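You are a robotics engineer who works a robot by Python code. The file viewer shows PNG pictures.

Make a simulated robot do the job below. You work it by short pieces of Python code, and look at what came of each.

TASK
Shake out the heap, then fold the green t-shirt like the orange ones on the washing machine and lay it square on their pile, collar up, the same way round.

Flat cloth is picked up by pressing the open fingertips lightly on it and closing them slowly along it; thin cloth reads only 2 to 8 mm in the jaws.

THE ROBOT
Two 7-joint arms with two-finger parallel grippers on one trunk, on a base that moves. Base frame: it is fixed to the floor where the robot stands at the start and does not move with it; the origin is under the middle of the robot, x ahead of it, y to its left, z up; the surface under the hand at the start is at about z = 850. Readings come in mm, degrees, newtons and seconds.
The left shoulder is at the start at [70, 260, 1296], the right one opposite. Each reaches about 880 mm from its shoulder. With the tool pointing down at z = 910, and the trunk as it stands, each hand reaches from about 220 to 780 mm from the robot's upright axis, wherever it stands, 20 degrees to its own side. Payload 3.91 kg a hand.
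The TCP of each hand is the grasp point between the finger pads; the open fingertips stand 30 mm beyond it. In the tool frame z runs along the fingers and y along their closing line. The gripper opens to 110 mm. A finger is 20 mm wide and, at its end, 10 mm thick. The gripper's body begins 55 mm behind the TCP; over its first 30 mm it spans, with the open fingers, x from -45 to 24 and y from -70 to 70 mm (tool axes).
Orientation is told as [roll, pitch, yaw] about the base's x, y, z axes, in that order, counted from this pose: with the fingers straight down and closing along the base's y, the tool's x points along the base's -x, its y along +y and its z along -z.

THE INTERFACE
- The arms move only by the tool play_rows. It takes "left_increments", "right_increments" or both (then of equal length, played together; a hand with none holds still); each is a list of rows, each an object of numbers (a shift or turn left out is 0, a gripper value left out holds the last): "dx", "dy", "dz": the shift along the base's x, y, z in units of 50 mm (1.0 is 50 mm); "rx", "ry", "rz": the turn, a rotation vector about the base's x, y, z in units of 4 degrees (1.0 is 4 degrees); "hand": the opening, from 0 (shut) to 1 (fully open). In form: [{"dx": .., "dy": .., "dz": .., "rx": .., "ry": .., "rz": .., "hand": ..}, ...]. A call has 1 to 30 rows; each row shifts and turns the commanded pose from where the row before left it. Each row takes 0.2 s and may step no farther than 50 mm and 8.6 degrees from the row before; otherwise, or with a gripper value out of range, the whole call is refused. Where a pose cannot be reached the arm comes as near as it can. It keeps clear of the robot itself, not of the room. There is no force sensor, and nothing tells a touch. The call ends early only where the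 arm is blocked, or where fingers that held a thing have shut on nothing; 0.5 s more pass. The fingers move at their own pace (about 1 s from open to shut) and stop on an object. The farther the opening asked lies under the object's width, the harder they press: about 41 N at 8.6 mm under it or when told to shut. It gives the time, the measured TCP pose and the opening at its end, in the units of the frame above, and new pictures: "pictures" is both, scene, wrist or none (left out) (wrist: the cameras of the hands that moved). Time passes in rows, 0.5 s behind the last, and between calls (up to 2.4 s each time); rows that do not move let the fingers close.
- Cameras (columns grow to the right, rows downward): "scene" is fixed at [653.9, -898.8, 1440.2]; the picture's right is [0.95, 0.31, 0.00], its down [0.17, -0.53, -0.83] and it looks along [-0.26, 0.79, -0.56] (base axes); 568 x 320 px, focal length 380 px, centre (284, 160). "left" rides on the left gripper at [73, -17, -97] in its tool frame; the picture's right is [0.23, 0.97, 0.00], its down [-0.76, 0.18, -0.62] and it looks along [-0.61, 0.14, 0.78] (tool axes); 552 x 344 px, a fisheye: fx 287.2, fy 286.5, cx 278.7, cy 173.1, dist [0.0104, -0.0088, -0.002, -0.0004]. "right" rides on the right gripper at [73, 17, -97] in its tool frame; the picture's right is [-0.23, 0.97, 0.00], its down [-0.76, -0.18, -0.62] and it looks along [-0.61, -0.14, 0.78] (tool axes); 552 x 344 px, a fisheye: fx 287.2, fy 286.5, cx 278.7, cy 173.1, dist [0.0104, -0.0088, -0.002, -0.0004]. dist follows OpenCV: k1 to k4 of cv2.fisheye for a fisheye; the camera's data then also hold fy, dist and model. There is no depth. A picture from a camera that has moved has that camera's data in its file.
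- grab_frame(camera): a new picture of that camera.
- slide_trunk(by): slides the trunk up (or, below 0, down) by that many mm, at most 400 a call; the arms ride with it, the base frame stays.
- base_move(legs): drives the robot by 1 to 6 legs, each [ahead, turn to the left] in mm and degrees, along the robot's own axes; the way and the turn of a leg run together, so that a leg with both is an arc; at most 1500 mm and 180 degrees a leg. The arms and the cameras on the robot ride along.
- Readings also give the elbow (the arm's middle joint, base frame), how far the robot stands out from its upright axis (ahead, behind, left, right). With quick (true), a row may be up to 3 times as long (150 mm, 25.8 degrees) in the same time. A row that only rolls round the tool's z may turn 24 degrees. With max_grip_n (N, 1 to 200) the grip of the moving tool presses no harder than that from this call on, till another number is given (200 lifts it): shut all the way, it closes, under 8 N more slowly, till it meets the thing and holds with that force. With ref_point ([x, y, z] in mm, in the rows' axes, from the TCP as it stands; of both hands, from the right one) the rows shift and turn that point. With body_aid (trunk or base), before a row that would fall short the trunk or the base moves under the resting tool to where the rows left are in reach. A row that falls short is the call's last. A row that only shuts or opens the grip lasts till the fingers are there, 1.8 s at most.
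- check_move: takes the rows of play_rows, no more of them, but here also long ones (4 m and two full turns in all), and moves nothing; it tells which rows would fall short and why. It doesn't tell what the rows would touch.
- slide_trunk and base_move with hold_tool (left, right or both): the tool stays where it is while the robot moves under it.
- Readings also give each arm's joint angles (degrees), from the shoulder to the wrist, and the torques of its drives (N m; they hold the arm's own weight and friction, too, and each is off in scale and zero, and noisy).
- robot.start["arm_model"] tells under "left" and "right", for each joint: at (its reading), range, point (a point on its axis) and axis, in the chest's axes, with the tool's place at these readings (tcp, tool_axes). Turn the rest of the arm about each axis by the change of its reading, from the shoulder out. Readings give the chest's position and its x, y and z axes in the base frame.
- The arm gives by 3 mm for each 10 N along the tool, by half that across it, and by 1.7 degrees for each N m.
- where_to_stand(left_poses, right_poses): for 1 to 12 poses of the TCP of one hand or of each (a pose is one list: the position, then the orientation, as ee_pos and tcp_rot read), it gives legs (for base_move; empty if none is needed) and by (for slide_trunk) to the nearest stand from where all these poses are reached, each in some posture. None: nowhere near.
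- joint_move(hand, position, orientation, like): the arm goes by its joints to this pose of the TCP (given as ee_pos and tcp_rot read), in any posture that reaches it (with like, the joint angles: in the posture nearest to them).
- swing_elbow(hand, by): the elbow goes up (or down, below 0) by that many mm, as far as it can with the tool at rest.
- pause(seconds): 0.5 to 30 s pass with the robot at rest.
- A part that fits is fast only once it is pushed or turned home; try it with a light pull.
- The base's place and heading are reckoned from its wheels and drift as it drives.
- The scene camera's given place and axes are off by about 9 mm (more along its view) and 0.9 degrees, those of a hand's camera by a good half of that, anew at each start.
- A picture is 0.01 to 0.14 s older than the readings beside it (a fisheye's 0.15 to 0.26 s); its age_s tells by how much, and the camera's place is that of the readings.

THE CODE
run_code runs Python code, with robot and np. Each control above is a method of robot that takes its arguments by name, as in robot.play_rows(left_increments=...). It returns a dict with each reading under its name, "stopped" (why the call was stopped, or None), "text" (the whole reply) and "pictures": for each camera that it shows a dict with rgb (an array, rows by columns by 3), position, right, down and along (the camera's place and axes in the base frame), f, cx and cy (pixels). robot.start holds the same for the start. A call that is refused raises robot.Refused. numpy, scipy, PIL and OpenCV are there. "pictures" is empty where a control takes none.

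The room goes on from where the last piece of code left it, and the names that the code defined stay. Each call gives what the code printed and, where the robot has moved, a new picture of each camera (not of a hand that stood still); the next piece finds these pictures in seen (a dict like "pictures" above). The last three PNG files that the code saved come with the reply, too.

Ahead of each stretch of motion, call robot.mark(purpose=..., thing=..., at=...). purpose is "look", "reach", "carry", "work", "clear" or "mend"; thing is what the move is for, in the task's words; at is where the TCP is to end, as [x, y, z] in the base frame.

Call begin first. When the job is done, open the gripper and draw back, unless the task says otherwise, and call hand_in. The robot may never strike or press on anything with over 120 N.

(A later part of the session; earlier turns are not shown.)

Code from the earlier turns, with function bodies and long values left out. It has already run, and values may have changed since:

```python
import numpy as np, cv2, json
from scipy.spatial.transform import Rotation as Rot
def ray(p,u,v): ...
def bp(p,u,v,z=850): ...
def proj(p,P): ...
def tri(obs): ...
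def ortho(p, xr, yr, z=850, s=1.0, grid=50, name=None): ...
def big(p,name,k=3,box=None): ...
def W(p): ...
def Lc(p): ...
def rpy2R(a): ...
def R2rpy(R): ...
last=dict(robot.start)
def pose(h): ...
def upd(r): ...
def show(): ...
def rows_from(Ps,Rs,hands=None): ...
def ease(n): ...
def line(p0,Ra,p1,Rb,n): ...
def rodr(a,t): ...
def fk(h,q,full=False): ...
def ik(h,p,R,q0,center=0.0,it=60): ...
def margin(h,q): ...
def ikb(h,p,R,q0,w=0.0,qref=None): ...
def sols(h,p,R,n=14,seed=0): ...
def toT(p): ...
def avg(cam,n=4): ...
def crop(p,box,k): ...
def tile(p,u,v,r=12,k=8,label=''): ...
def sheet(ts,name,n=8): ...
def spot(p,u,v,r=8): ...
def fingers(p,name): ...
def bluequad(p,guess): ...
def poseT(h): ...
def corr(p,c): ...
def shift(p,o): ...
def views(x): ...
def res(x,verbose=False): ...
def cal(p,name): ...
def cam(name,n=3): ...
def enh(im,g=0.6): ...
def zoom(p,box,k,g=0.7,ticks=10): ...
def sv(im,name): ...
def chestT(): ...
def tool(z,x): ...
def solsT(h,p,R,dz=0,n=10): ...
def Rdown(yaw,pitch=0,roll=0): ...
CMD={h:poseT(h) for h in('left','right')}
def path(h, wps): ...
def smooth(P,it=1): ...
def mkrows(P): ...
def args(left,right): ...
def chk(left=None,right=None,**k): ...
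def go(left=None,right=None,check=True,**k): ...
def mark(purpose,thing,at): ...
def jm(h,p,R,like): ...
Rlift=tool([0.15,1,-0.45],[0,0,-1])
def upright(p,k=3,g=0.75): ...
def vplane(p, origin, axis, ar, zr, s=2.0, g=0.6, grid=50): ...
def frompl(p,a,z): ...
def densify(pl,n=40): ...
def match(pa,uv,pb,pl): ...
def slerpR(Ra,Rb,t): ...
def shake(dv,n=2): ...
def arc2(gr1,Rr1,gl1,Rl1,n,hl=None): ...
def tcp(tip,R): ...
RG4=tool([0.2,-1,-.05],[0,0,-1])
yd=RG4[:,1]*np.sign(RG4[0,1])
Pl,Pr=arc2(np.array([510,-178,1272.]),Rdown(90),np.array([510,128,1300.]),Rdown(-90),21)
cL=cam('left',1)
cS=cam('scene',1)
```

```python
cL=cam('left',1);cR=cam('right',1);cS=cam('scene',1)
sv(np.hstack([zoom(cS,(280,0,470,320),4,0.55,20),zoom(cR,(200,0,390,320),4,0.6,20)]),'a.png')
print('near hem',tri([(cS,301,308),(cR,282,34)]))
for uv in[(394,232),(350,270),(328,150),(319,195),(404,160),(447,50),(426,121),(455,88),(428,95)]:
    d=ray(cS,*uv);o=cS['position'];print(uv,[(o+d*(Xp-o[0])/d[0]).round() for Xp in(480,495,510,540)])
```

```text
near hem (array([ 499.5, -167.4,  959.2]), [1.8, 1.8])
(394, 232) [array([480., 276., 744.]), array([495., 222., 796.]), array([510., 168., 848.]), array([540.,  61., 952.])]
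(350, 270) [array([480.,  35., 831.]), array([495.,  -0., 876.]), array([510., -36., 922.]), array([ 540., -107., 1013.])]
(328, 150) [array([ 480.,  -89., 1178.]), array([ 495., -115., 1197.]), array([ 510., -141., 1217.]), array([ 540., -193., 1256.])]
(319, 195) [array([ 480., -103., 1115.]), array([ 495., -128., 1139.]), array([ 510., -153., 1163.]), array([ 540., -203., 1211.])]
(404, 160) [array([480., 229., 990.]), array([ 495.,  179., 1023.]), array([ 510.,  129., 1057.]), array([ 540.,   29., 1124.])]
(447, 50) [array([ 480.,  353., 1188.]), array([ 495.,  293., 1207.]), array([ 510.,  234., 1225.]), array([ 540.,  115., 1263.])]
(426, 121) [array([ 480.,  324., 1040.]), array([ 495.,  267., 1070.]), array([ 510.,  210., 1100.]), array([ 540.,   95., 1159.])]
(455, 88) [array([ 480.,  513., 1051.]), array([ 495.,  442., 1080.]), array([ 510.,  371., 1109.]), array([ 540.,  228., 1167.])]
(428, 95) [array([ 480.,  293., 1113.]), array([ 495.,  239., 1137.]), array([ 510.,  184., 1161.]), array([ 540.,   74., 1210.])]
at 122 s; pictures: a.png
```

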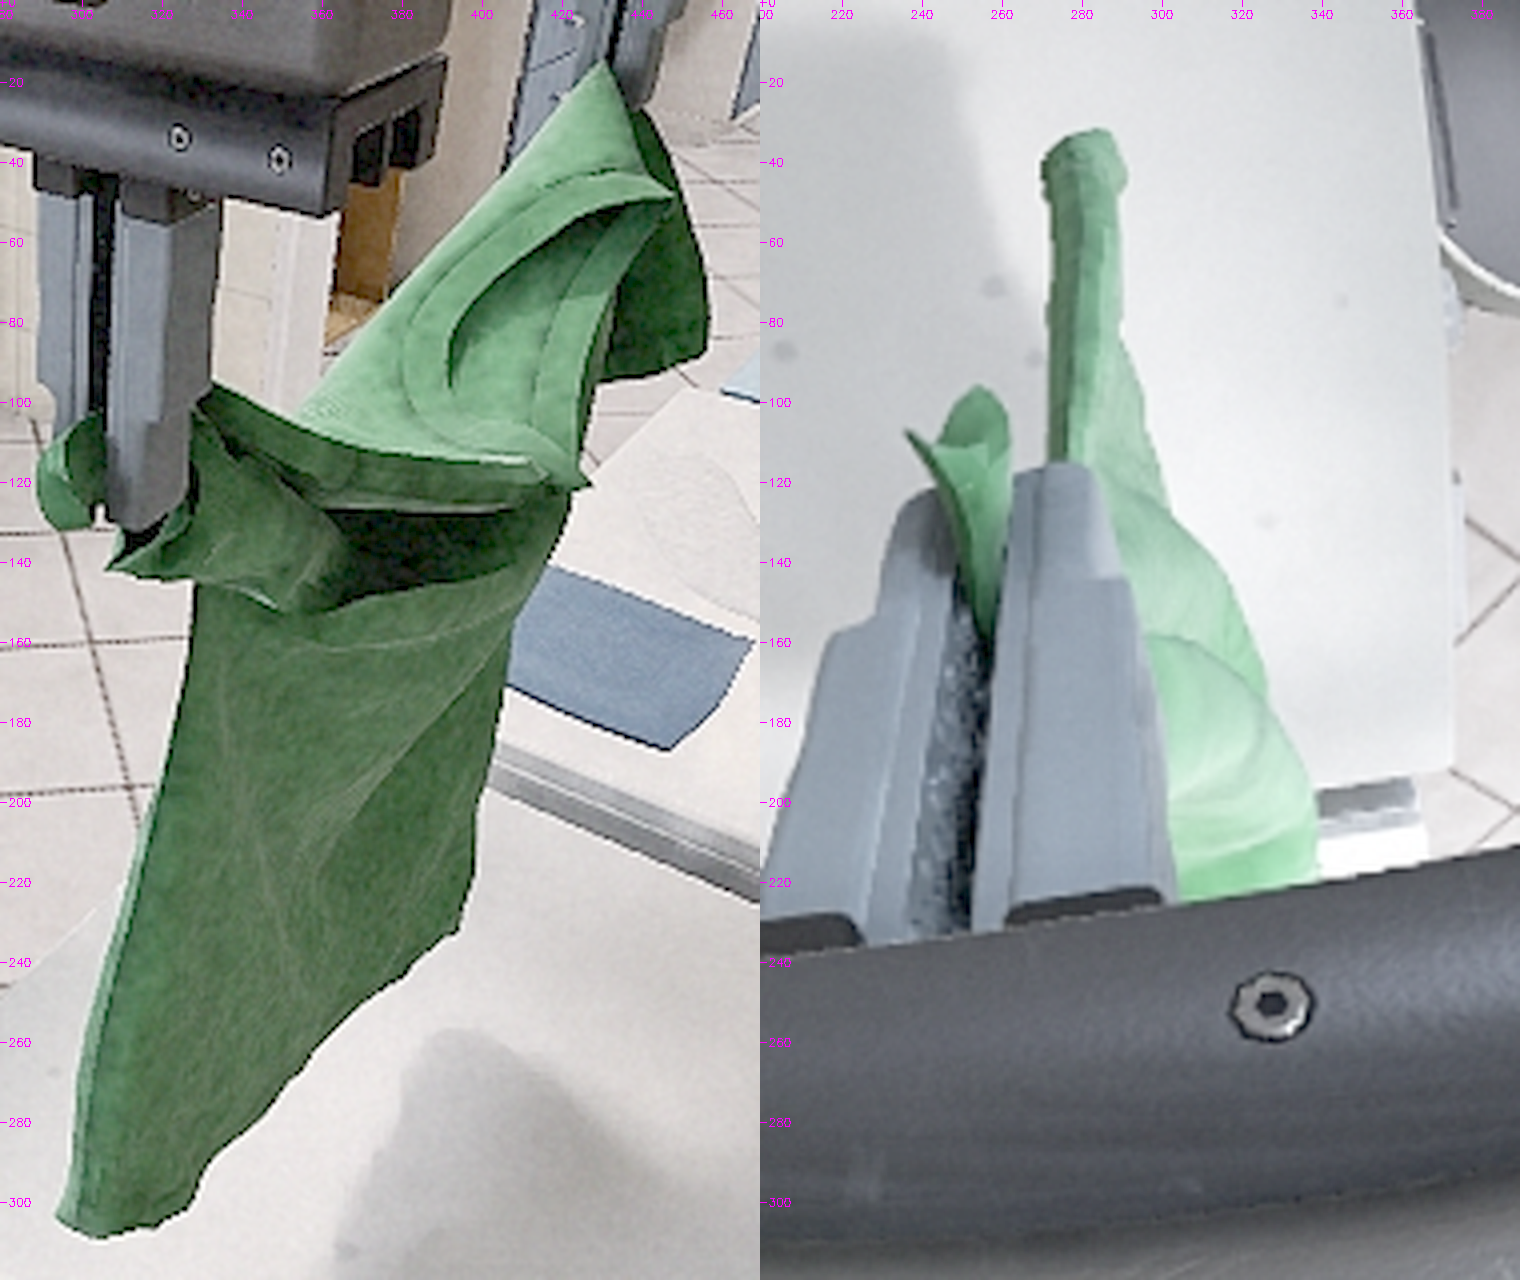

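```python
def Rt(h,tilt,yaw=0):
    # camera on the outer side, fingers tilted forward (+X) by tilt, then turned by yaw about z
    R=Rdown(-90 if h=='left' else 90)
    return Rot.from_euler('z',yaw,degrees=True).as_matrix()@Rot.from_euler('y',-tilt,degrees=True).as_matrix()@R
print(Rt('left',45)[:,2])
def tippath(h,tips,Rs,hands=None):
    Ps=[CMD[h][0]]+[tcp(t,R) for t,R in zip(tips,Rs)];return Ps,[CMD[h][1]]+list(Rs),[None]+(list(hands) if hands is not None else [None]*len(tips))
def tipnow(h): return CMD[h][0]+CMD[h][1][:,2]*30
YL,YR=136,-174
n=11;s=(1-np.cos(np.pi*np.arange(1,n+1)/n))/2
T1={'left':np.array([802,YL,1243.]),'right':np.array([802,YR,1173.])}
tips={h:[tipnow(h)+(T1[h]-tipnow(h))*t for t in s] for h in T1};Rs={h:[Rt(h,45*t) for t in s] for h in T1}
m=17
for t in ease(m)[1:]:
    l=387*(1-t);phi=np.radians(45*min(1,t*2.2)**0.8);Xh=802-30*t
    for h,d,Y,zm in(('left',375,YL,864),('right',305,YR,868)):
        ll=max(l-(375-d),0);X=Xh-max(d-ll,0)-min(ll,d)*np.sin(phi)*(1-0.5*np.sin(phi));z=max(856+ll*np.cos(phi*0.75),zm)
        tips[h].append(np.array([X,Y,z]));Rs[h].append(Rt(h,45))
print(np.c_[np.array(tips['left']),np.array(tips['right']),np.linalg.norm(np.array(tips['left'])-tips['right'],axis=1)].round())
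Pl=tippath('left',tips['left'],Rs['left']);Pr=tippath('right',tips['right'],Rs['right'])
chk(Pl,Pr)
```

```text
[ 0.7  0.  -0.7]
[[ 516.  128. 1291.  516. -178. 1262.  307.]
 [ 533.  129. 1288.  533. -178. 1257.  308.]
 [ 560.  129. 1284.  560. -177. 1248.  309.]
 [ 595.  130. 1278.  595. -177. 1237.  310.]
 [ 635.  131. 1271.  635. -176. 1225.  311.]
 [ 677.  133. 1264.  677. -176. 1212.  313.]
 [ 717.  134. 1257.  717. -175. 1200.  314.]
 [ 752.  135. 1251.  752. -175. 1189.  316.]
 [ 779.  135. 1247.  779. -174. 1180.  317.]
 [ 796.  136. 1244.  796. -174. 1175.  318.]
 [ 802.  136. 1243.  802. -174. 1173.  318.]
 [ 768.  136. 1230.  774. -174. 1160.  318.]
 [ 706.  136. 1202.  720. -174. 1133.  318.]
 [ 659.  136. 1172.  678. -174. 1105.  318.]
 [ 622.  136. 1142.  645. -174. 1076.  318.]
 [ 591.  136. 1112.  618. -174. 1048.  318.]
 [ 565.  136. 1082.  594. -174. 1020.  318.]
 [ 543.  136. 1053.  574. -174.  993.  317.]
 [ 525.  136. 1027.  557. -174.  969.  317.]
 [ 510.  136. 1007.  542. -174.  949.  317.]
 [ 495.  136.  987.  527. -174.  929.  317.]
 [ 480.  136.  967.  512. -174.  908.  317.]
 [ 465.  136.  947.  497. -174.  888.  317.]
 [ 450.  136.  926.  482. -174.  868.  317.]
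 [ 435.  136.  906.  472. -174.  868.  315.]
 [ 420.  136.  886.  470. -174.  868.  315.]
 [ 405.  136.  866.  468. -174.  868.  316.]
 [ 397.  136.  864.  467. -174.  868.  318.]]
CHECK: left hand would fall short: row 27, 28 (row 27: joint 3, 5 at its end (1 is at the shoulder); short by 7.0 mm and 1.0 degrees; another posture of the arm reaches the last pose; with body_aid the robot looks for a place from which the rows are in reach)
at 122 s; pictures: scene
```

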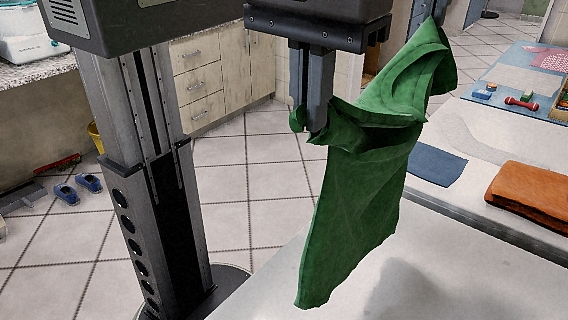

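```python
def catpt(Lt,l,d,mu=0.4):
    # cloth of length Lt from the hem, free length l; point at distance d from the hem -> (back, up)
    a=mu*(Lt-l)+4;s_=d-(Lt-l)
    if s_<=0: return d,0.
    return (Lt-l)+a*np.arcsinh(s_/a),np.hypot(s_,a)-a
ls=np.linspace(375,0,400);cur=np.array([catpt(375,l,375) for l in ls]);arc=np.r_[0,np.cumsum(np.linalg.norm(np.diff(cur,axis=0),axis=1))];arc/=arc[-1]
tips={h:[tipnow(h)+(T1[h]-tipnow(h))*t for t in s] for h in T1};Rs={h:[Rt(h,45*t) for t in s] for h in T1}
for t in ease(19)[1:]:
    l=np.interp(t,arc,ls);Xh=815-42*t
    for h,d,Y,zm,tl in(('left',375,YL,865,45-30*t),('right',305,YR,868,45)):
        b,u=catpt(375,l,d);tips[h].append(np.array([Xh-b,Y,max(854+u+10*(1-t),zm)]));Rs[h].append(Rt(h,tl))
print(np.c_[np.array(tips['left']),np.array(tips['right']),np.linalg.norm(np.array(tips['left'])-tips['right'],axis=1)].round()[9:])
Pl=tippath('left',tips['left'],Rs['left']);Pr=tippath('right',tips['right'],Rs['right'])
chk(Pl,Pr)
# highest point of wrist / forearm beyond X=620 along the way
c,Rc=chestT();q=np.array(last['left_joint angles'])
for p,R in list(zip(Pl[0],Pl[1]))[1:14:2]:
    q,e=ik('left',Rc.T@(p-c),Rc.T@R,q);pts=(Rc@fk('left',q,True)[2].T).T+c;print(pts[3].round(),pts[4].round(),pts[5].round(),round(e,1))
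```

```text
[[ 796.  136. 1244.  796. -174. 1175.  318.]
 [ 802.  136. 1243.  802. -174. 1173.  318.]
 [ 780.  136. 1228.  781. -174. 1158.  318.]
 [ 752.  136. 1213.  755. -174. 1143.  318.]
 [ 725.  136. 1196.  729. -174. 1126.  318.]
 [ 699.  136. 1179.  704. -174. 1110.  318.]
 [ 673.  136. 1162.  679. -174. 1092.  318.]
 [ 647.  136. 1143.  655. -174. 1074.  318.]
 [ 622.  136. 1124.  632. -174. 1055.  318.]
 [ 598.  136. 1105.  609. -174. 1036.  318.]
 [ 574.  136. 1085.  588. -174. 1016.  318.]
 [ 551.  136. 1064.  567. -174.  996.  318.]
 [ 528.  136. 1043.  548. -174.  975.  318.]
 [ 506.  136. 1020.  530. -174.  955.  318.]
 [ 485.  136.  998.  513. -174.  934.  318.]
 [ 464.  136.  974.  499. -174.  913.  318.]
 [ 445.  136.  949.  487. -174.  893.  318.]
 [ 428.  136.  924.  478. -174.  875.  318.]
 [ 413.  136.  897.  472. -174.  868.  317.]
 [ 401.  136.  869.  469. -174.  868.  317.]
 [ 398.  136.  865.  468. -174.  868.  318.]]
CHECK: every row is in reach
[ 373.  329. 1625.] [ 472.  122. 1577.] [ 512.  128. 1511.] 0.0
[ 379.  323. 1618.] [ 490.  123. 1567.] [ 531.  129. 1501.] 0.0
[ 390.  313. 1599.] [ 521.  127. 1544.] [ 562.  131. 1479.] 0.0
[ 406.  300. 1569.] [ 558.  133. 1509.] [ 600.  134. 1444.] 0.0
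[ 418.  287. 1538.] [ 587.  138. 1474.] [ 633.  135. 1412.] 0.0
[ 423.  281. 1524.] [ 599.  141. 1459.] [ 646.  136. 1398.] 0.0
[ 420.  304. 1528.] [ 566.  142. 1442.] [ 604.  136. 1375.] 0.0
at 122 s; pictures: scene
```

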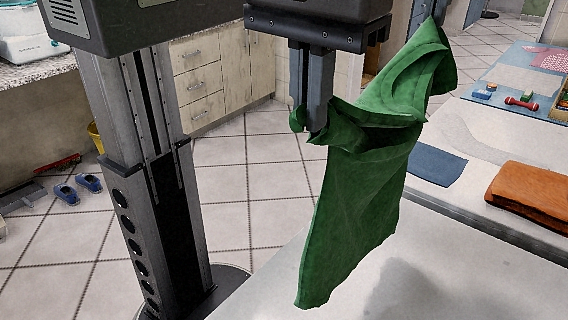

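```python
def camtool(h):
    p=cam(h,1);t,R=poseT(h);return dict(p,position=R.T@(p['position']-t),right=R.T@p['right'],down=R.T@p['down'],along=R.T@p['along'])
CT={h:camtool(h) for h in('left','right')}
def camat(h,t,R):
    c=CT[h];return dict(c,position=np.array(t)+R@c['position'],right=R@c['right'],down=R@c['down'],along=R@c['along'])
cA=camat('right',[500.8,1.4,1440],Rlift);cB=camat('left',[380.3,330.3,1149.5],tool([0,-1,-.15],[-1,0,0]))
print(tri([(cA,5,160),(cB,100,123)]))
for c_,uv in[(cA,(172,115)),(cA,(90,131)),(cA,(5,160)),(cB,(100,123)),(cB,(36,262))]:
    d=ray(c_,*uv);o=c_['position'];print(uv,[(o+d*(Xp-o[0])/d[0]).round() for Xp in(620,660,700,740,780)])
```

```text
(array([ 613.7,  -54.6, 1399.8]), [0.7, 0.7])
(172, 115) [array([ 620.,  117., 1400.]), array([ 660.,  174., 1397.]), array([ 700.,  231., 1394.]), array([ 740.,  287., 1391.]), array([ 780.,  344., 1388.])]
(90, 131) [array([ 620.,   16., 1398.]), array([ 660.,   47., 1394.]), array([ 700.,   79., 1391.]), array([ 740.,  111., 1387.]), array([ 780.,  143., 1384.])]
(5, 160) [array([ 620.,  -52., 1400.]), array([ 660.,  -37., 1397.]), array([ 700.,  -22., 1394.]), array([ 740.,   -6., 1391.]), array([ 780.,    9., 1388.])]
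(100, 123) [array([ 620.,  -65., 1404.]), array([ 660., -129., 1433.]), array([ 700., -193., 1462.]), array([ 740., -257., 1492.]), array([ 780., -321., 1521.])]
(36, 262) [array([ 620.,  256., 1392.]), array([ 660.,  235., 1420.]), array([ 700.,  213., 1448.]), array([ 740.,  192., 1476.]), array([ 780.,  171., 1504.])]
at 122 s; pictures: none, as the robot has not moved
```

```python
def cabdist(P):
    P=np.atleast_2d(P);d=np.maximum(0,np.c_[612-P[:,0],-58-P[:,1],1398-P[:,2]]);return np.linalg.norm(d,axis=1)
def clear(h,P):
    c,Rc=chestT();q=np.array(last[h+'_joint angles']);out=[]
    for p,R in zip(P[0],P[1]):
        q,e=ik(h,Rc.T@(p-c),Rc.T@R,q);pts=(Rc@fk(h,q,True)[2].T).T+c
        body=[p+R@[x,y,z] for x in(-45,30) for y in(-72,72) for z in(-55,-110)]+[p+R@[95,0,-100]]
        out.append(min(cabdist(pts[4])[0]-58,cabdist(pts[5])[0]-58,cabdist(pts[3])[0]-70,cabdist(body).min()))
    return np.round(out)
tl0={'left':82,'right':60};tl1={'left':15,'right':45}
tips={h:[tipnow(h)+(T1[h]-tipnow(h))*np.array([t,t,min(1,1.5*t)]) for t in s] for h in T1}
e_=ease(n)[1:];Rs={h:[Rt(h,tl0[h]*t) for t in e_] for h in T1}
for t in ease(19)[1:]:
    l=np.interp(t,arc,ls);Xh=815-42*t
    for h,d,Y,zm in(('left',375,YL,865),('right',305,YR,868)):
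        b,u=catpt(375,l,d);tips[h].append(np.array([Xh-b,Y,max(854+u+10*(1-t),zm)]));Rs[h].append(Rt(h,tl0[h]+(tl1[h]-tl0[h])*t))
Pl=tippath('left',tips['left'],Rs['left']);Pr=tippath('right',tips['right'],Rs['right'])
print(clear('left',Pl),clear('right',Pr))
chk(Pl,Pr)
```

```text
[ 30.  34.  30.  20.  18.   3.   0.  14.  16.  12.  17.  26.  41.  54.  68.  82.  96. 110. 116. 117. 119. 118. 120. 126. 135. 146. 159. 173. 189. 204. 205.] [ 81.  81.  80.  77.  76.  81.  75.  75.  79.  82.  90.  96. 105. 115. 128. 142. 157. 174. 191. 210. 230. 251. 272. 275. 268. 262. 262. 273. 294. 315. 323.]
CHECK: right hand would fall short: row 27 (row 27: joint 3 at its end (1 is at the shoulder); short by 21.0 mm and 1.0 degrees; another posture of the arm reaches the last pose; with body_aid the robot looks for a place from which the rows are in reach)
at 122 s; pictures: scene
```

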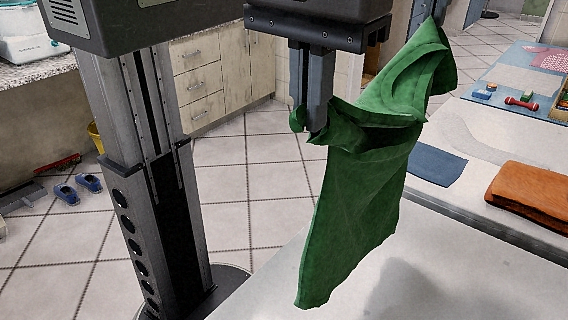

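```python
n=13;k_=np.arange(1,n+1)
sx=(1-np.cos(np.pi*np.clip((k_-1)/(n-1),0,1)))/2;sz=np.clip(k_/6,0,1);st=np.clip((k_-0.5)/10.9,0,1)
tl0={'left':90,'right':45};tl1={'left':15,'right':45}
tips={h:[tipnow(h)+(T1[h]-tipnow(h))*np.array([a,a,b]) for a,b in zip(sx,sz)] for h in T1}
Rs={h:[Rt(h,tl0[h]*t) for t in st] for h in T1}
for t in ease(17)[1:]:
    l=np.interp(t,arc,ls);Xh=815-42*t
    for h,d,Y,zm in(('left',375,YL,865),('right',305,YR,868)):
        b,u=catpt(375,l,d);tips[h].append(np.array([Xh-b,Y,max(854+u+10*(1-t),zm)]));Rs[h].append(Rt(h,tl0[h]+(tl1[h]-tl0[h])*t))
Pl=tippath('left',tips['left'],Rs['left']);Pr=tippath('right',tips['right'],Rs['right'])
print(clear('left',Pl),clear('right',Pr),np.linalg.norm(np.diff(Pl[0],axis=0),axis=1).round())
chk(Pl,Pr)
```

```text
[ 30.  40.  51.  52.  48.  42.  43.  30.  27.  40.  41.  47.  52.  51.  65.  78.  93. 109. 124. 139. 154. 174. 205. 236. 264. 288. 310. 328. 343. 354. 360.] [ 81.  83.  87.  88.  88.  92.  86.  75.  69.  68.  70.  71.  71.  70.  75.  84.  97. 113. 131. 152. 174. 198. 223. 250. 276. 271. 262. 279. 296. 308. 316.] [ 9.  9. 14. 22. 29. 34. 35. 36. 34. 29. 23. 15.  5. 28. 34. 34. 34. 33. 33. 33. 33. 33. 33. 33. 33. 33. 33. 33. 33.  6.]
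CHECK: every row is in reach
at 122 s; pictures: scene
```

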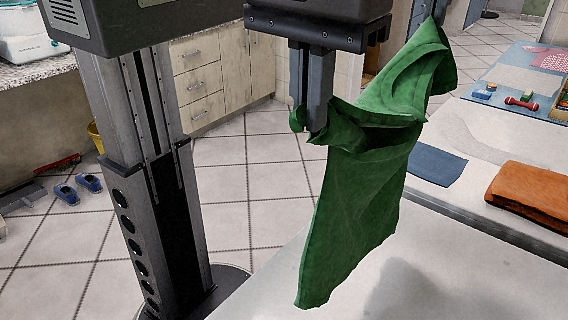

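```python
n=15;k_=np.arange(1,n+1)
T1={'left':np.array([802,YL,1256.]),'right':np.array([802,YR,1188.])}
sx=(1-np.cos(np.pi*np.clip((k_-3)/(n-3),0,1)))/2;sz=np.clip(k_/6,0,1);st=np.clip((k_-0.3)/10.9,0,1)
tips={h:[tipnow(h)+(T1[h]-tipnow(h))*np.array([a,a,b]) for a,b in zip(sx,sz)] for h in T1}
Rs={h:[Rt(h,tl0[h]*t) for t in st] for h in T1}
Pl=tippath('left',tips['left'],Rs['left']);Pr=tippath('right',tips['right'],Rs['right'])
cl=clear('left',Pl);print(cl);assert cl.min()>25
mark('work','the green t-shirt (lay it flat, face down)',Pl[0][-1])
go(left=Pl,right=Pr)
cL=cam('left',1);cR=cam('right',1);cS=cam('scene',1)
```

```text
[30. 44. 56. 70. 81. 83. 79. 67. 55. 49. 56. 68. 59. 47. 42. 40.]
left at [ 772.4  133.9 1255.7] err [ 0.4 -2.1 -0.3] rot 0.3 gap 2.2 q [ 104.    2. -146.   80.  -12.  -66.   68.]
right at [ 779.7 -174.1 1209.5] err [-1.1 -0.1  0.3] rot 0.2 gap 4.0 q [ 104.   18. -124.   72.  -42.  -17.   58.]
at 127 s; pictures: scene, right, left
```

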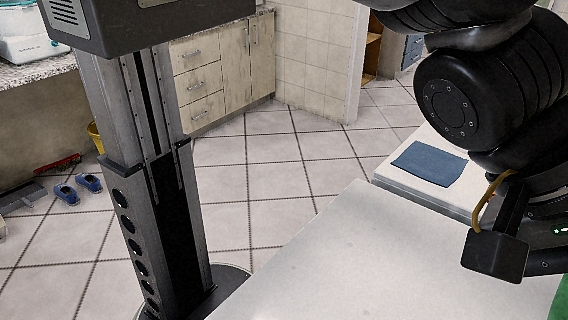

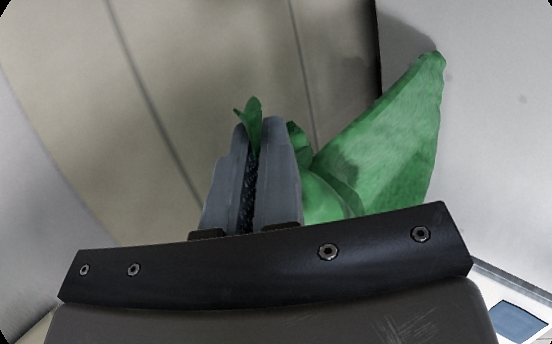

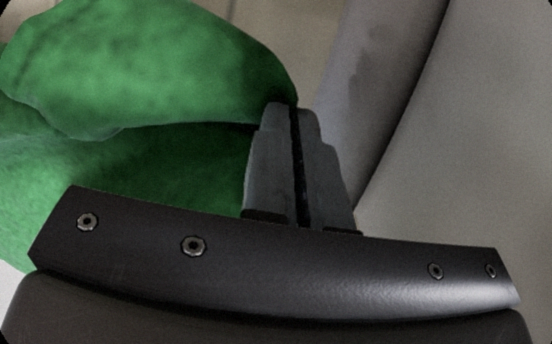

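```python
tips={'left':[np.array([798,YL,1246.])],'right':[np.array([798,YR,1177.])]};Rs={h:[Rt(h,tl0[h])] for h in tips}
for t in ease(21)[1:]:
    l=np.interp(t,arc,ls);Xh=815-42*t
    for h,d,Y,zm in(('left',375,YL,865),('right',305,YR,868)):
        b,u=catpt(375,l,d);tips[h].append(np.array([Xh-b,Y,max(854+u+10*(1-t),zm)]));Rs[h].append(Rt(h,tl0[h]+(tl1[h]-tl0[h])*t))
Pl=tippath('left',tips['left'],Rs['left']);Pr=tippath('right',tips['right'],Rs['right'])
print(clear('left',Pl).min())
go(left=Pl,right=Pr)
cL=cam('left',1);cR=cam('right',1);cS=cam('scene',2)
sv(zoom(cS,(240,140,568,320),5,0.65,20),'a.png')
```

```text
40.0
left at [389.4 134.8 894.1] err [-0.8 -1.2  0.1] rot 0.1 gap 2.2 q [  3.   3. -19. 103. -63. -91.  -9.]
right at [ 445.4 -173.4  889.7] err [-1.4  0.6  0.5] rot 0.2 gap 4.0 q [  66.   22. -146.  106.   17.  -76.   35.]
at 133 s; pictures: scene, right, left, a.png
```

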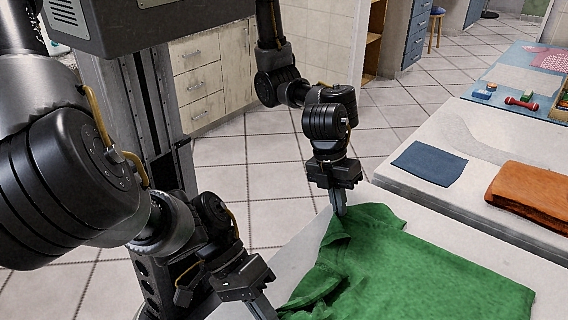

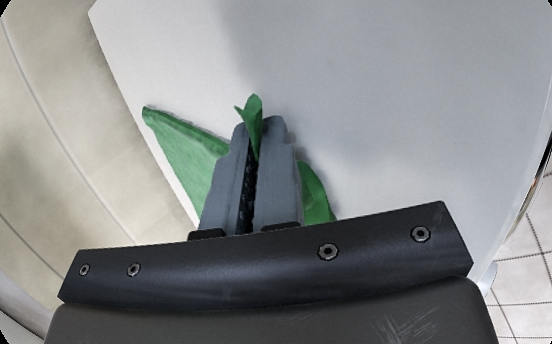

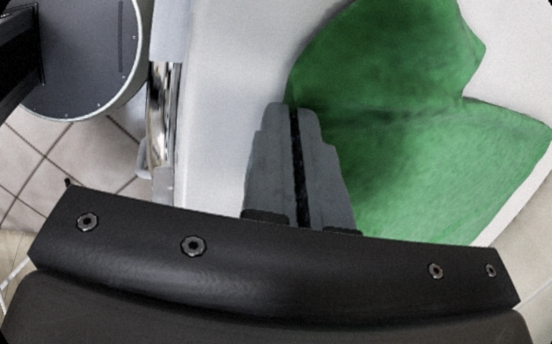

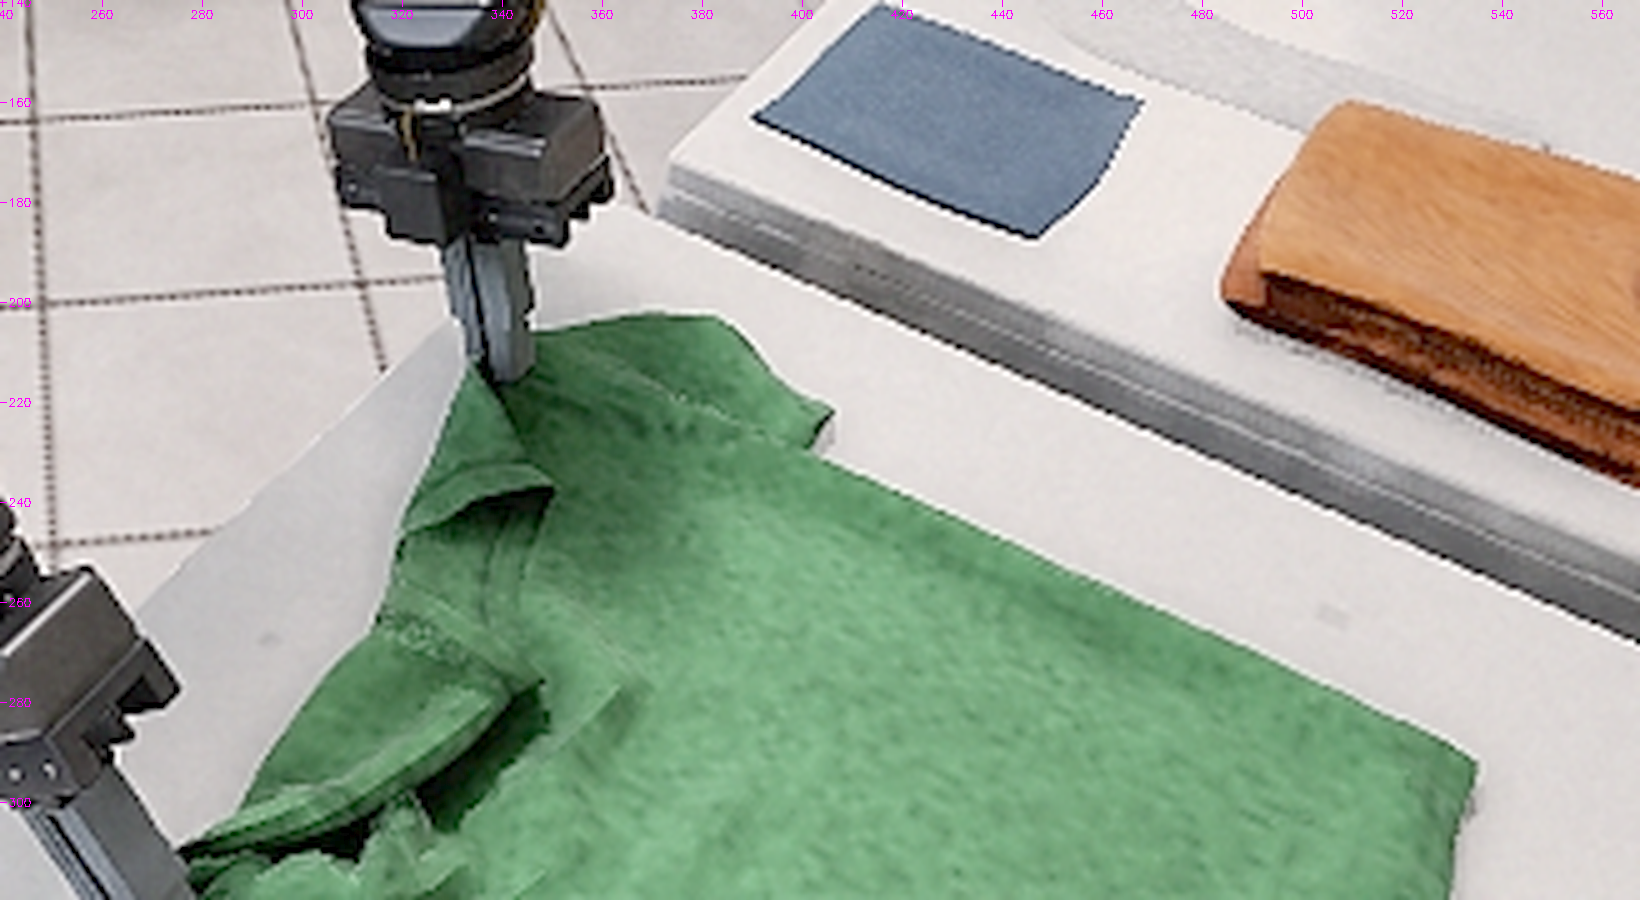

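```python
p,R=CMD['right']
Pr=smooth(path('right',[(None,None,1,0.25),(None,None,1),(p-R[:,2]*30+[0,-10,8],R,2),([470,-185,1020],Rt('right',0),7,0.55)]))
mark('reach','the green t-shirt (flopped shoulder)',[470,-185,1020])
go(right=Pr)
cR=cam('right',3);cS=cam('scene',3)
sv(zoom(cS,(270,195,420,320),9,0.6,10),'a.png');sv(zoom(cR,(130,0,430,230),5,0.6,20),'b.png')
sv(np.hstack([ortho(cR,(340,640),(-280,40),z=865,s=2.6),ortho(cS,(340,640),(-120,240),z=865,s=2.6)]),'c.png')
```

```text
NOT PLAYED: right hand would fall short: row 11 (row 11: joint 6 at its end (1 is at the shoulder); short by 16.0 mm and 6.0 degrees; another posture of the arm reaches the last pose; with body_aid the robot looks for a place from which the rows are in reach)
Traceback (most recent call last):
  File "code61", line 5, in <module>
    go(right=Pr)
    ~~^^^^^^^^^^
  File "code16", line 34, in go
    if 'short' in t and 'no row' not in t.lower(): print('NOT PLAYED:',t);raise RuntimeError('check failed')
                                                                          ^^^^^^^^^^^^^^^^^^^^^^^^^^^^^^^^^^
RuntimeError: check failed
at 133 s; pictures: scene
```

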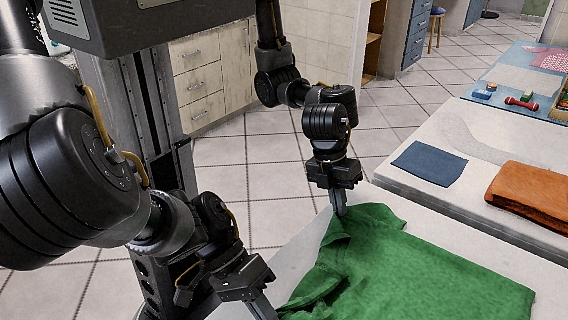

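```python
def ok(left=None,right=None):
    t=robot.check_move(**args(left,right))['text'];return t[:150]
p,R=CMD['right'];t0=tipnow('right')
for name,w in dict(
 a=[(tcp(t0+[0,-12,25],Rt('right',35)),Rt('right',35),2),([480,-185,1020],Rt('right',0),7,0.55)],
 b=[(tcp(t0+[0,-12,25],Rt('right',30)),Rt('right',30),2),(tcp(t0+[20,-12,60],Rt('right',0)),Rt('right',0),4),([490,-185,1020],Rt('right',0),3,0.55)],
 c=[(tcp(t0+[-10,-12,25],Rt('right',45)),Rt('right',45),2),([490,-185,1010],Rt('right',15),7,0.55)]).items():
    print(name,ok(right=path('right',[(None,None,1,0.25),(None,None,1)]+w)))
```

```text
a every row is in reach
b every row is in reach
c every row is in reach
at 133 s; pictures: scene
```

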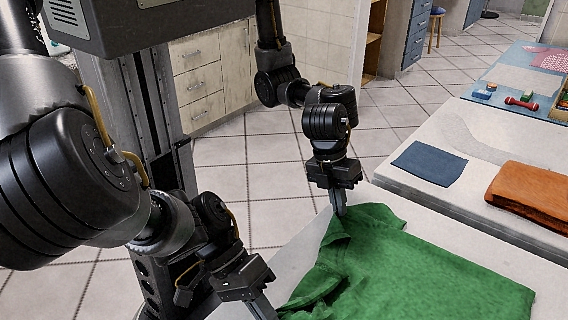

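```python
Pr=path('right',[(None,None,1,0.25),(None,None,1),(tcp(t0+[0,-25,25],Rt('right',35)),Rt('right',35),2),([480,-185,1020],Rt('right',0),7,0.55)])
go(right=Pr)
cR=cam('right',3);cS=cam('scene',3)
sv(zoom(cS,(270,195,420,320),9,0.6,10),'a.png');sv(zoom(cR,(130,0,430,230),5,0.6,20),'b.png')
sv(np.hstack([ortho(cR,(340,640),(-280,40),z=865,s=2.6),ortho(cS,(340,640),(-120,240),z=865,s=2.6)]),'c.png')
```

```text
right at [ 478.3 -185.  1019.4] err [-1.7 -0.  -0.6] rot 0.2 gap 60.1 q [  78.   30. -100.  102.  -77.  -14.   73.]
at 137 s; pictures: scene, right, a.png, b.png, c.png
```

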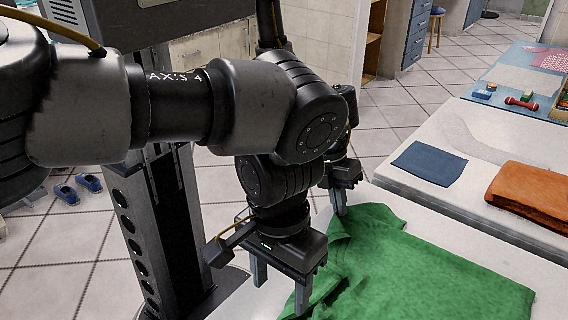

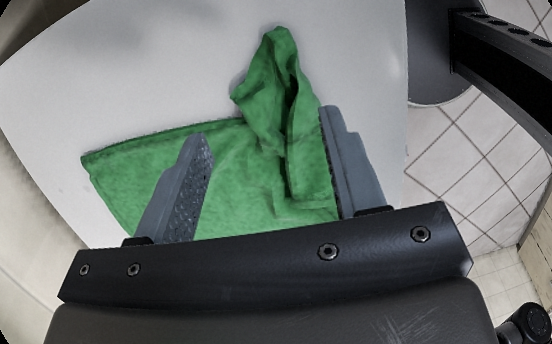

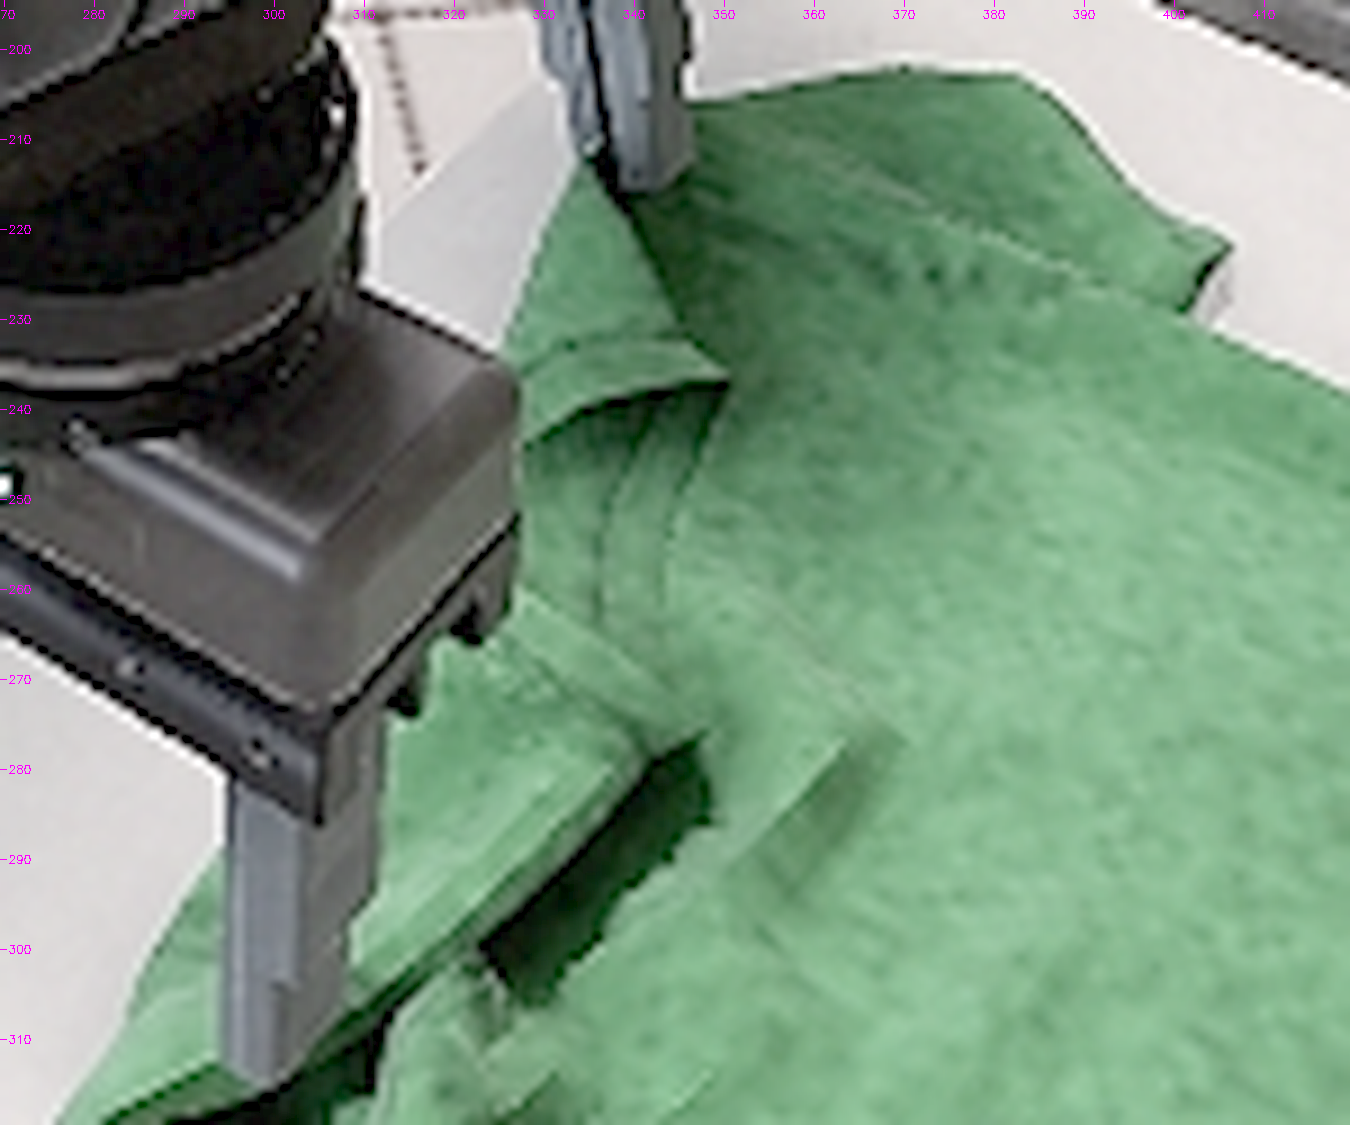

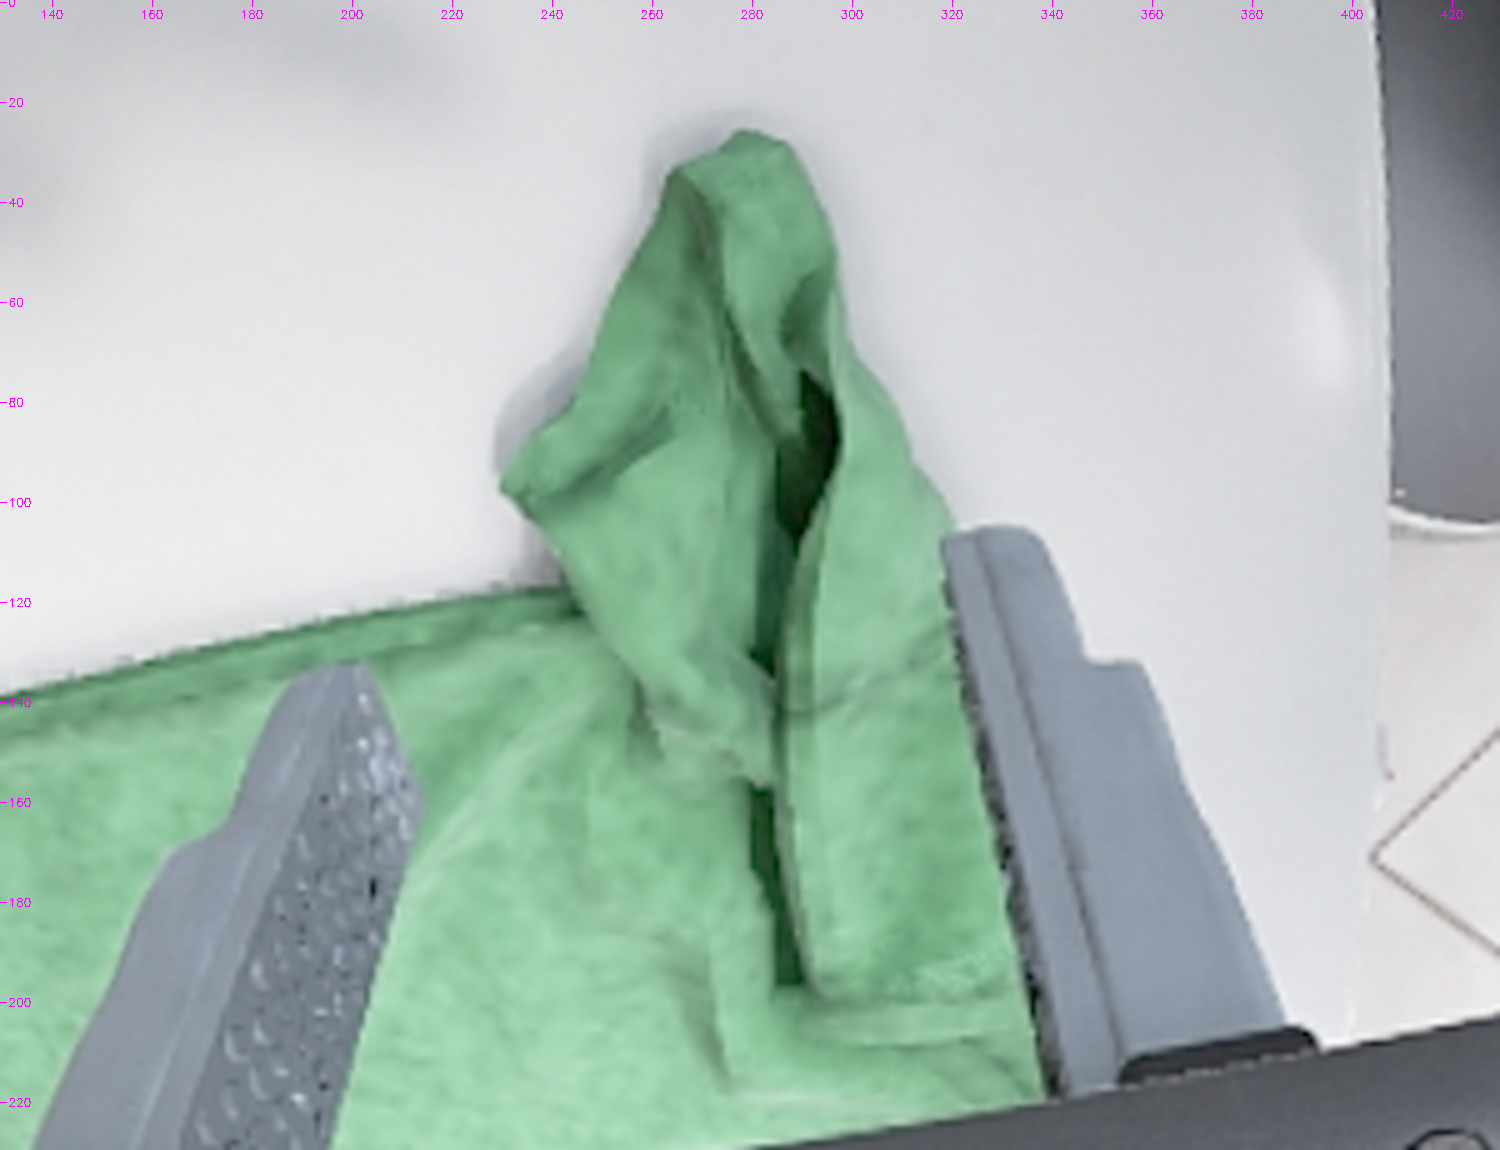

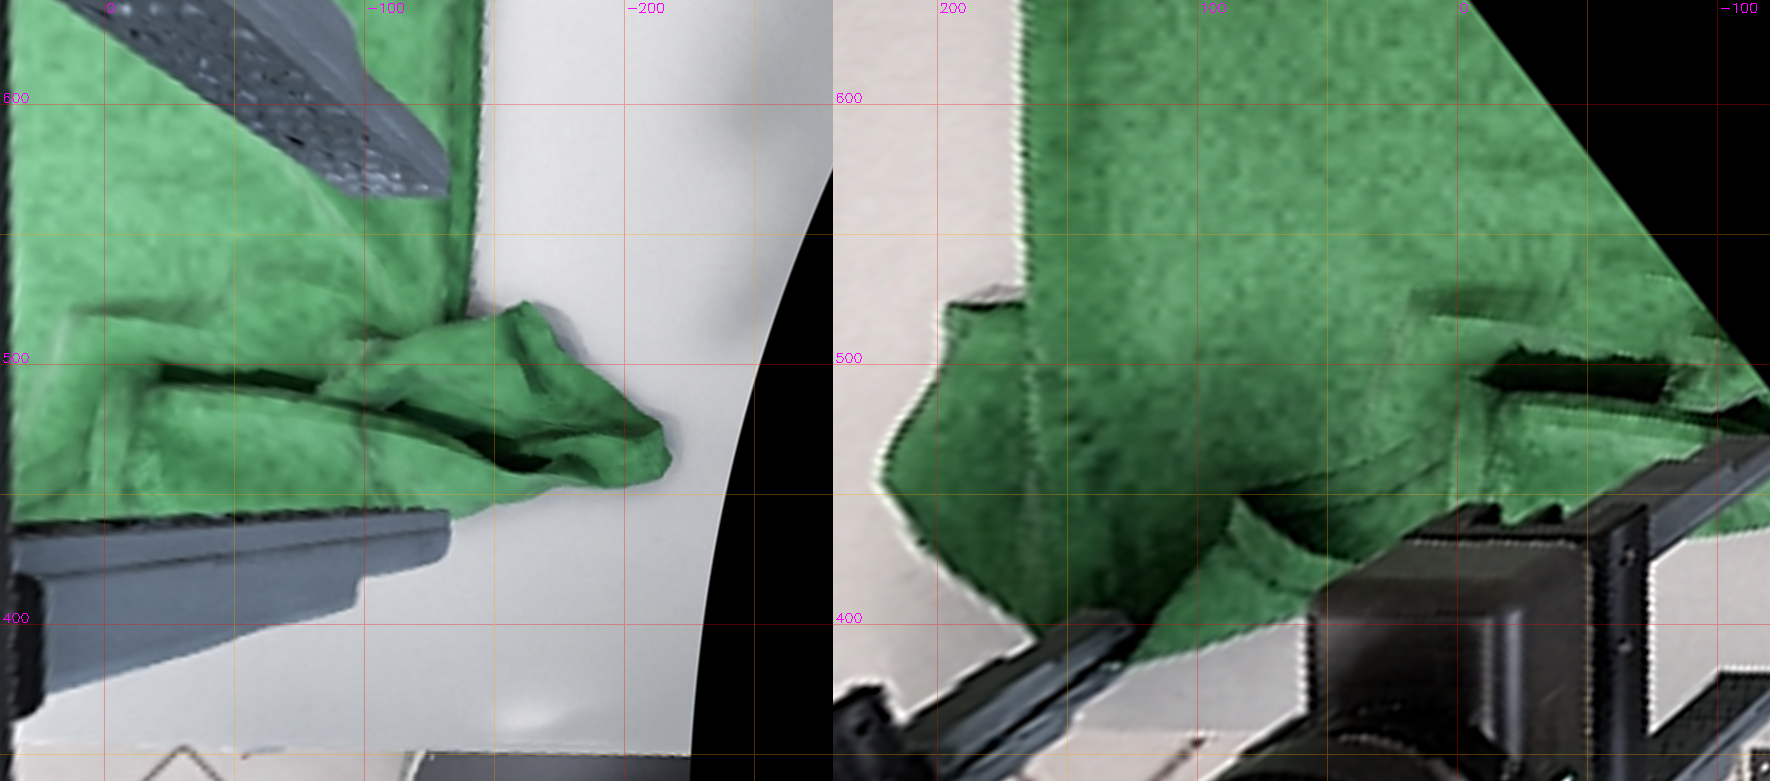

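```python
edgeR=[(291,200),(288,175),(285,145),(287,120),(296,95)]
for uv in[(340,278),(332,287),(323,297),(312,307),(303,313)]: print('flap lower edge',uv,match(cS,uv,cR,edgeR))
print('collar tip',tri([(cS,348,276),(cR,289,203)]))
print('ridge',tri([(cS,364,276),(cR,276,216)]),'bump',tri([(cS,322,301.5),(cR,283,157)]))
print('left hem',bp(cS,534.5,292,860),'right hem',bp(cR,81,158,858))
for uv in[(287,141),(318,130),(283,157),(262,150),(277,27),(231,97)]:
    print(uv,[bp(cR,*uv,z).round() for z in(860,875,890)])
```

```text
flap lower edge (340, 278) (np.float64(0.25461276394807814), array([491.4, -30.5, 881. ]), array([291., 200.]))
flap lower edge (332, 287) (np.float64(0.06441499876125846), array([489.1, -53.2, 878.1]), array([289.1, 183.8]))
flap lower edge (323, 297) (np.float64(0.04808770419073579), array([486.3, -77.3, 874.5]), array([286.9, 164.5]))
flap lower edge (312, 307) (np.float64(0.0060161766261869545), array([ 482.3, -104.8,  874.3]), array([285.2, 142.5]))
flap lower edge (303, 313) (np.float64(0.07262239631417074), array([ 477. , -123.4,  874.8]), array([286.5, 126.2]))
collar tip (array([496.8,  -9.4, 866.5]), [2.3, 2.3])
ridge (array([518.9,  11.6, 864. ]), [1.3, 1.3]) bump (array([488.8, -84.4, 870.8]), [0.7, 0.7])
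left hem [773.7 170.4 860. ] right hem [ 750.1 -137.8  858. ]
(287, 141) [array([482., -97., 860.]), array([ 480., -107.,  875.]), array([ 478., -116.,  890.])]
(318, 130) [array([ 447., -104.,  860.]), array([ 448., -113.,  875.]), array([ 448., -122.,  890.])]
(283, 157) [array([490., -78., 860.]), array([488., -88., 875.]), array([486., -99., 890.])]
(262, 150) [array([511., -92., 860.]), array([ 507., -102.,  875.]), array([ 504., -111.,  890.])]
(277, 27) [array([ 465., -216.,  860.]), array([ 464., -219.,  875.]), array([ 463., -221.,  890.])]
(231, 97) [array([ 524., -160.,  860.]), array([ 520., -166.,  875.]), array([ 516., -171.,  890.])]
at 137 s; pictures: none, as the robot has not moved
```

```python
Rg=Rt('right',-28,4)
# lower (far) finger's inner tip corner at X 497, z 869
op=30;yd=Rg[:,1]*np.sign(Rg[0,1]);tipA=np.array([499,-61,872.])-yd*op/2
print(tipA,yd)
Pr=smooth(path('right',[(tcp(tipA-Rg[:,2]*55,Rg),Rg,6,op/110),(tcp(tipA,Rg),Rg,3)]))
mark('reach','the green t-shirt (flopped shoulder)',tcp(tipA,Rg))
go(right=Pr)
cR=cam('right',2);cS=cam('scene',2)
sv(np.hstack([zoom(cS,(270,200,420,320),6,0.6,10),zoom(cR,(190,70,340,190),6,0.55,10)]),'a.png')
```

```text
[485.8 -61.9 879. ] [ 0.9  0.1 -0.5]
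NOT PLAYED: right hand would fall short: row 7 (row 7: joint 3 at its end (1 is at the shoulder); short by 13.0 mm and 0.0 degrees; another posture of the arm reaches the last pose; with body_aid the robot looks for a place from which the rows are in reach)
Traceback (most recent call last):
  File "code65", line 8, in <module>
    go(right=Pr)
    ~~^^^^^^^^^^
  File "code16", line 34, in go
    if 'short' in t and 'no row' not in t.lower(): print('NOT PLAYED:',t);raise RuntimeError('check failed')
                                                                          ^^^^^^^^^^^^^^^^^^^^^^^^^^^^^^^^^^
RuntimeError: check failed
at 137 s; pictures: scene
```

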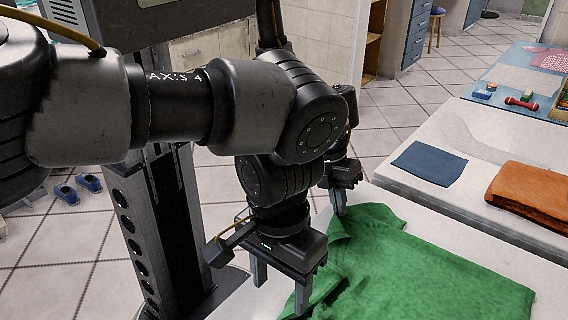

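```python
def flip_path(tl,op=30,Ps0=None):
    Rg=Rt('right',tl,4);yd=Rg[:,1]*np.sign(Rg[0,1]);tipA=np.array([498,-61,871.])-yd*op/2
    w=[(tcp(tipA-Rg[:,2]*55,Rg),Rg,6,op/110),(tcp(tipA,Rg),Rg,3)]
    B=np.array([358,-84,866.]);w2=[]
    for t in np.linspace(0,1,11)[1:]:
        a=np.pi*t;f=(1-np.cos(a))/2;R=Rt('right',tl+(20-tl)*t,4+4*t)
        w2.append((tcp(tipA+(B-tipA)*f+[0,0,48*np.sin(a)],R),R,1))
    return w,w2,tipA,Rg
for tl in(-24,-20,-15,-10):
    w,w2,tipA,Rg=flip_path(tl);print(tl,ok(right=path('right',w+w2)))
```

```text
-24 every row is in reach
-20 every row is in reach
-15 every row is in reach
-10 every row is in reach
at 137 s; pictures: scene
```

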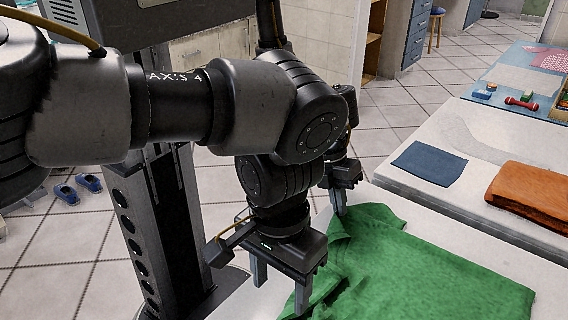

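```python
w,w2,tipA,Rg=flip_path(-23)
mark('reach','the green t-shirt (flopped shoulder)',tcp(tipA,Rg))
go(right=smooth(path('right',w)))
cR=cam('right',2);cS=cam('scene',2)
sv(np.hstack([zoom(cS,(270,200,420,320),6,0.6,10),zoom(cR,(190,70,340,190),6,0.55,10)]),'a.png')
```

```text
right at [494.5 -61.1 903.8] err [-1.4  0.  -0.7] rot 0.5 gap 30.2 q [  70.   -9. -126.   36.  -70.   30.   47.]
at 140 s; pictures: scene, right, a.png
```

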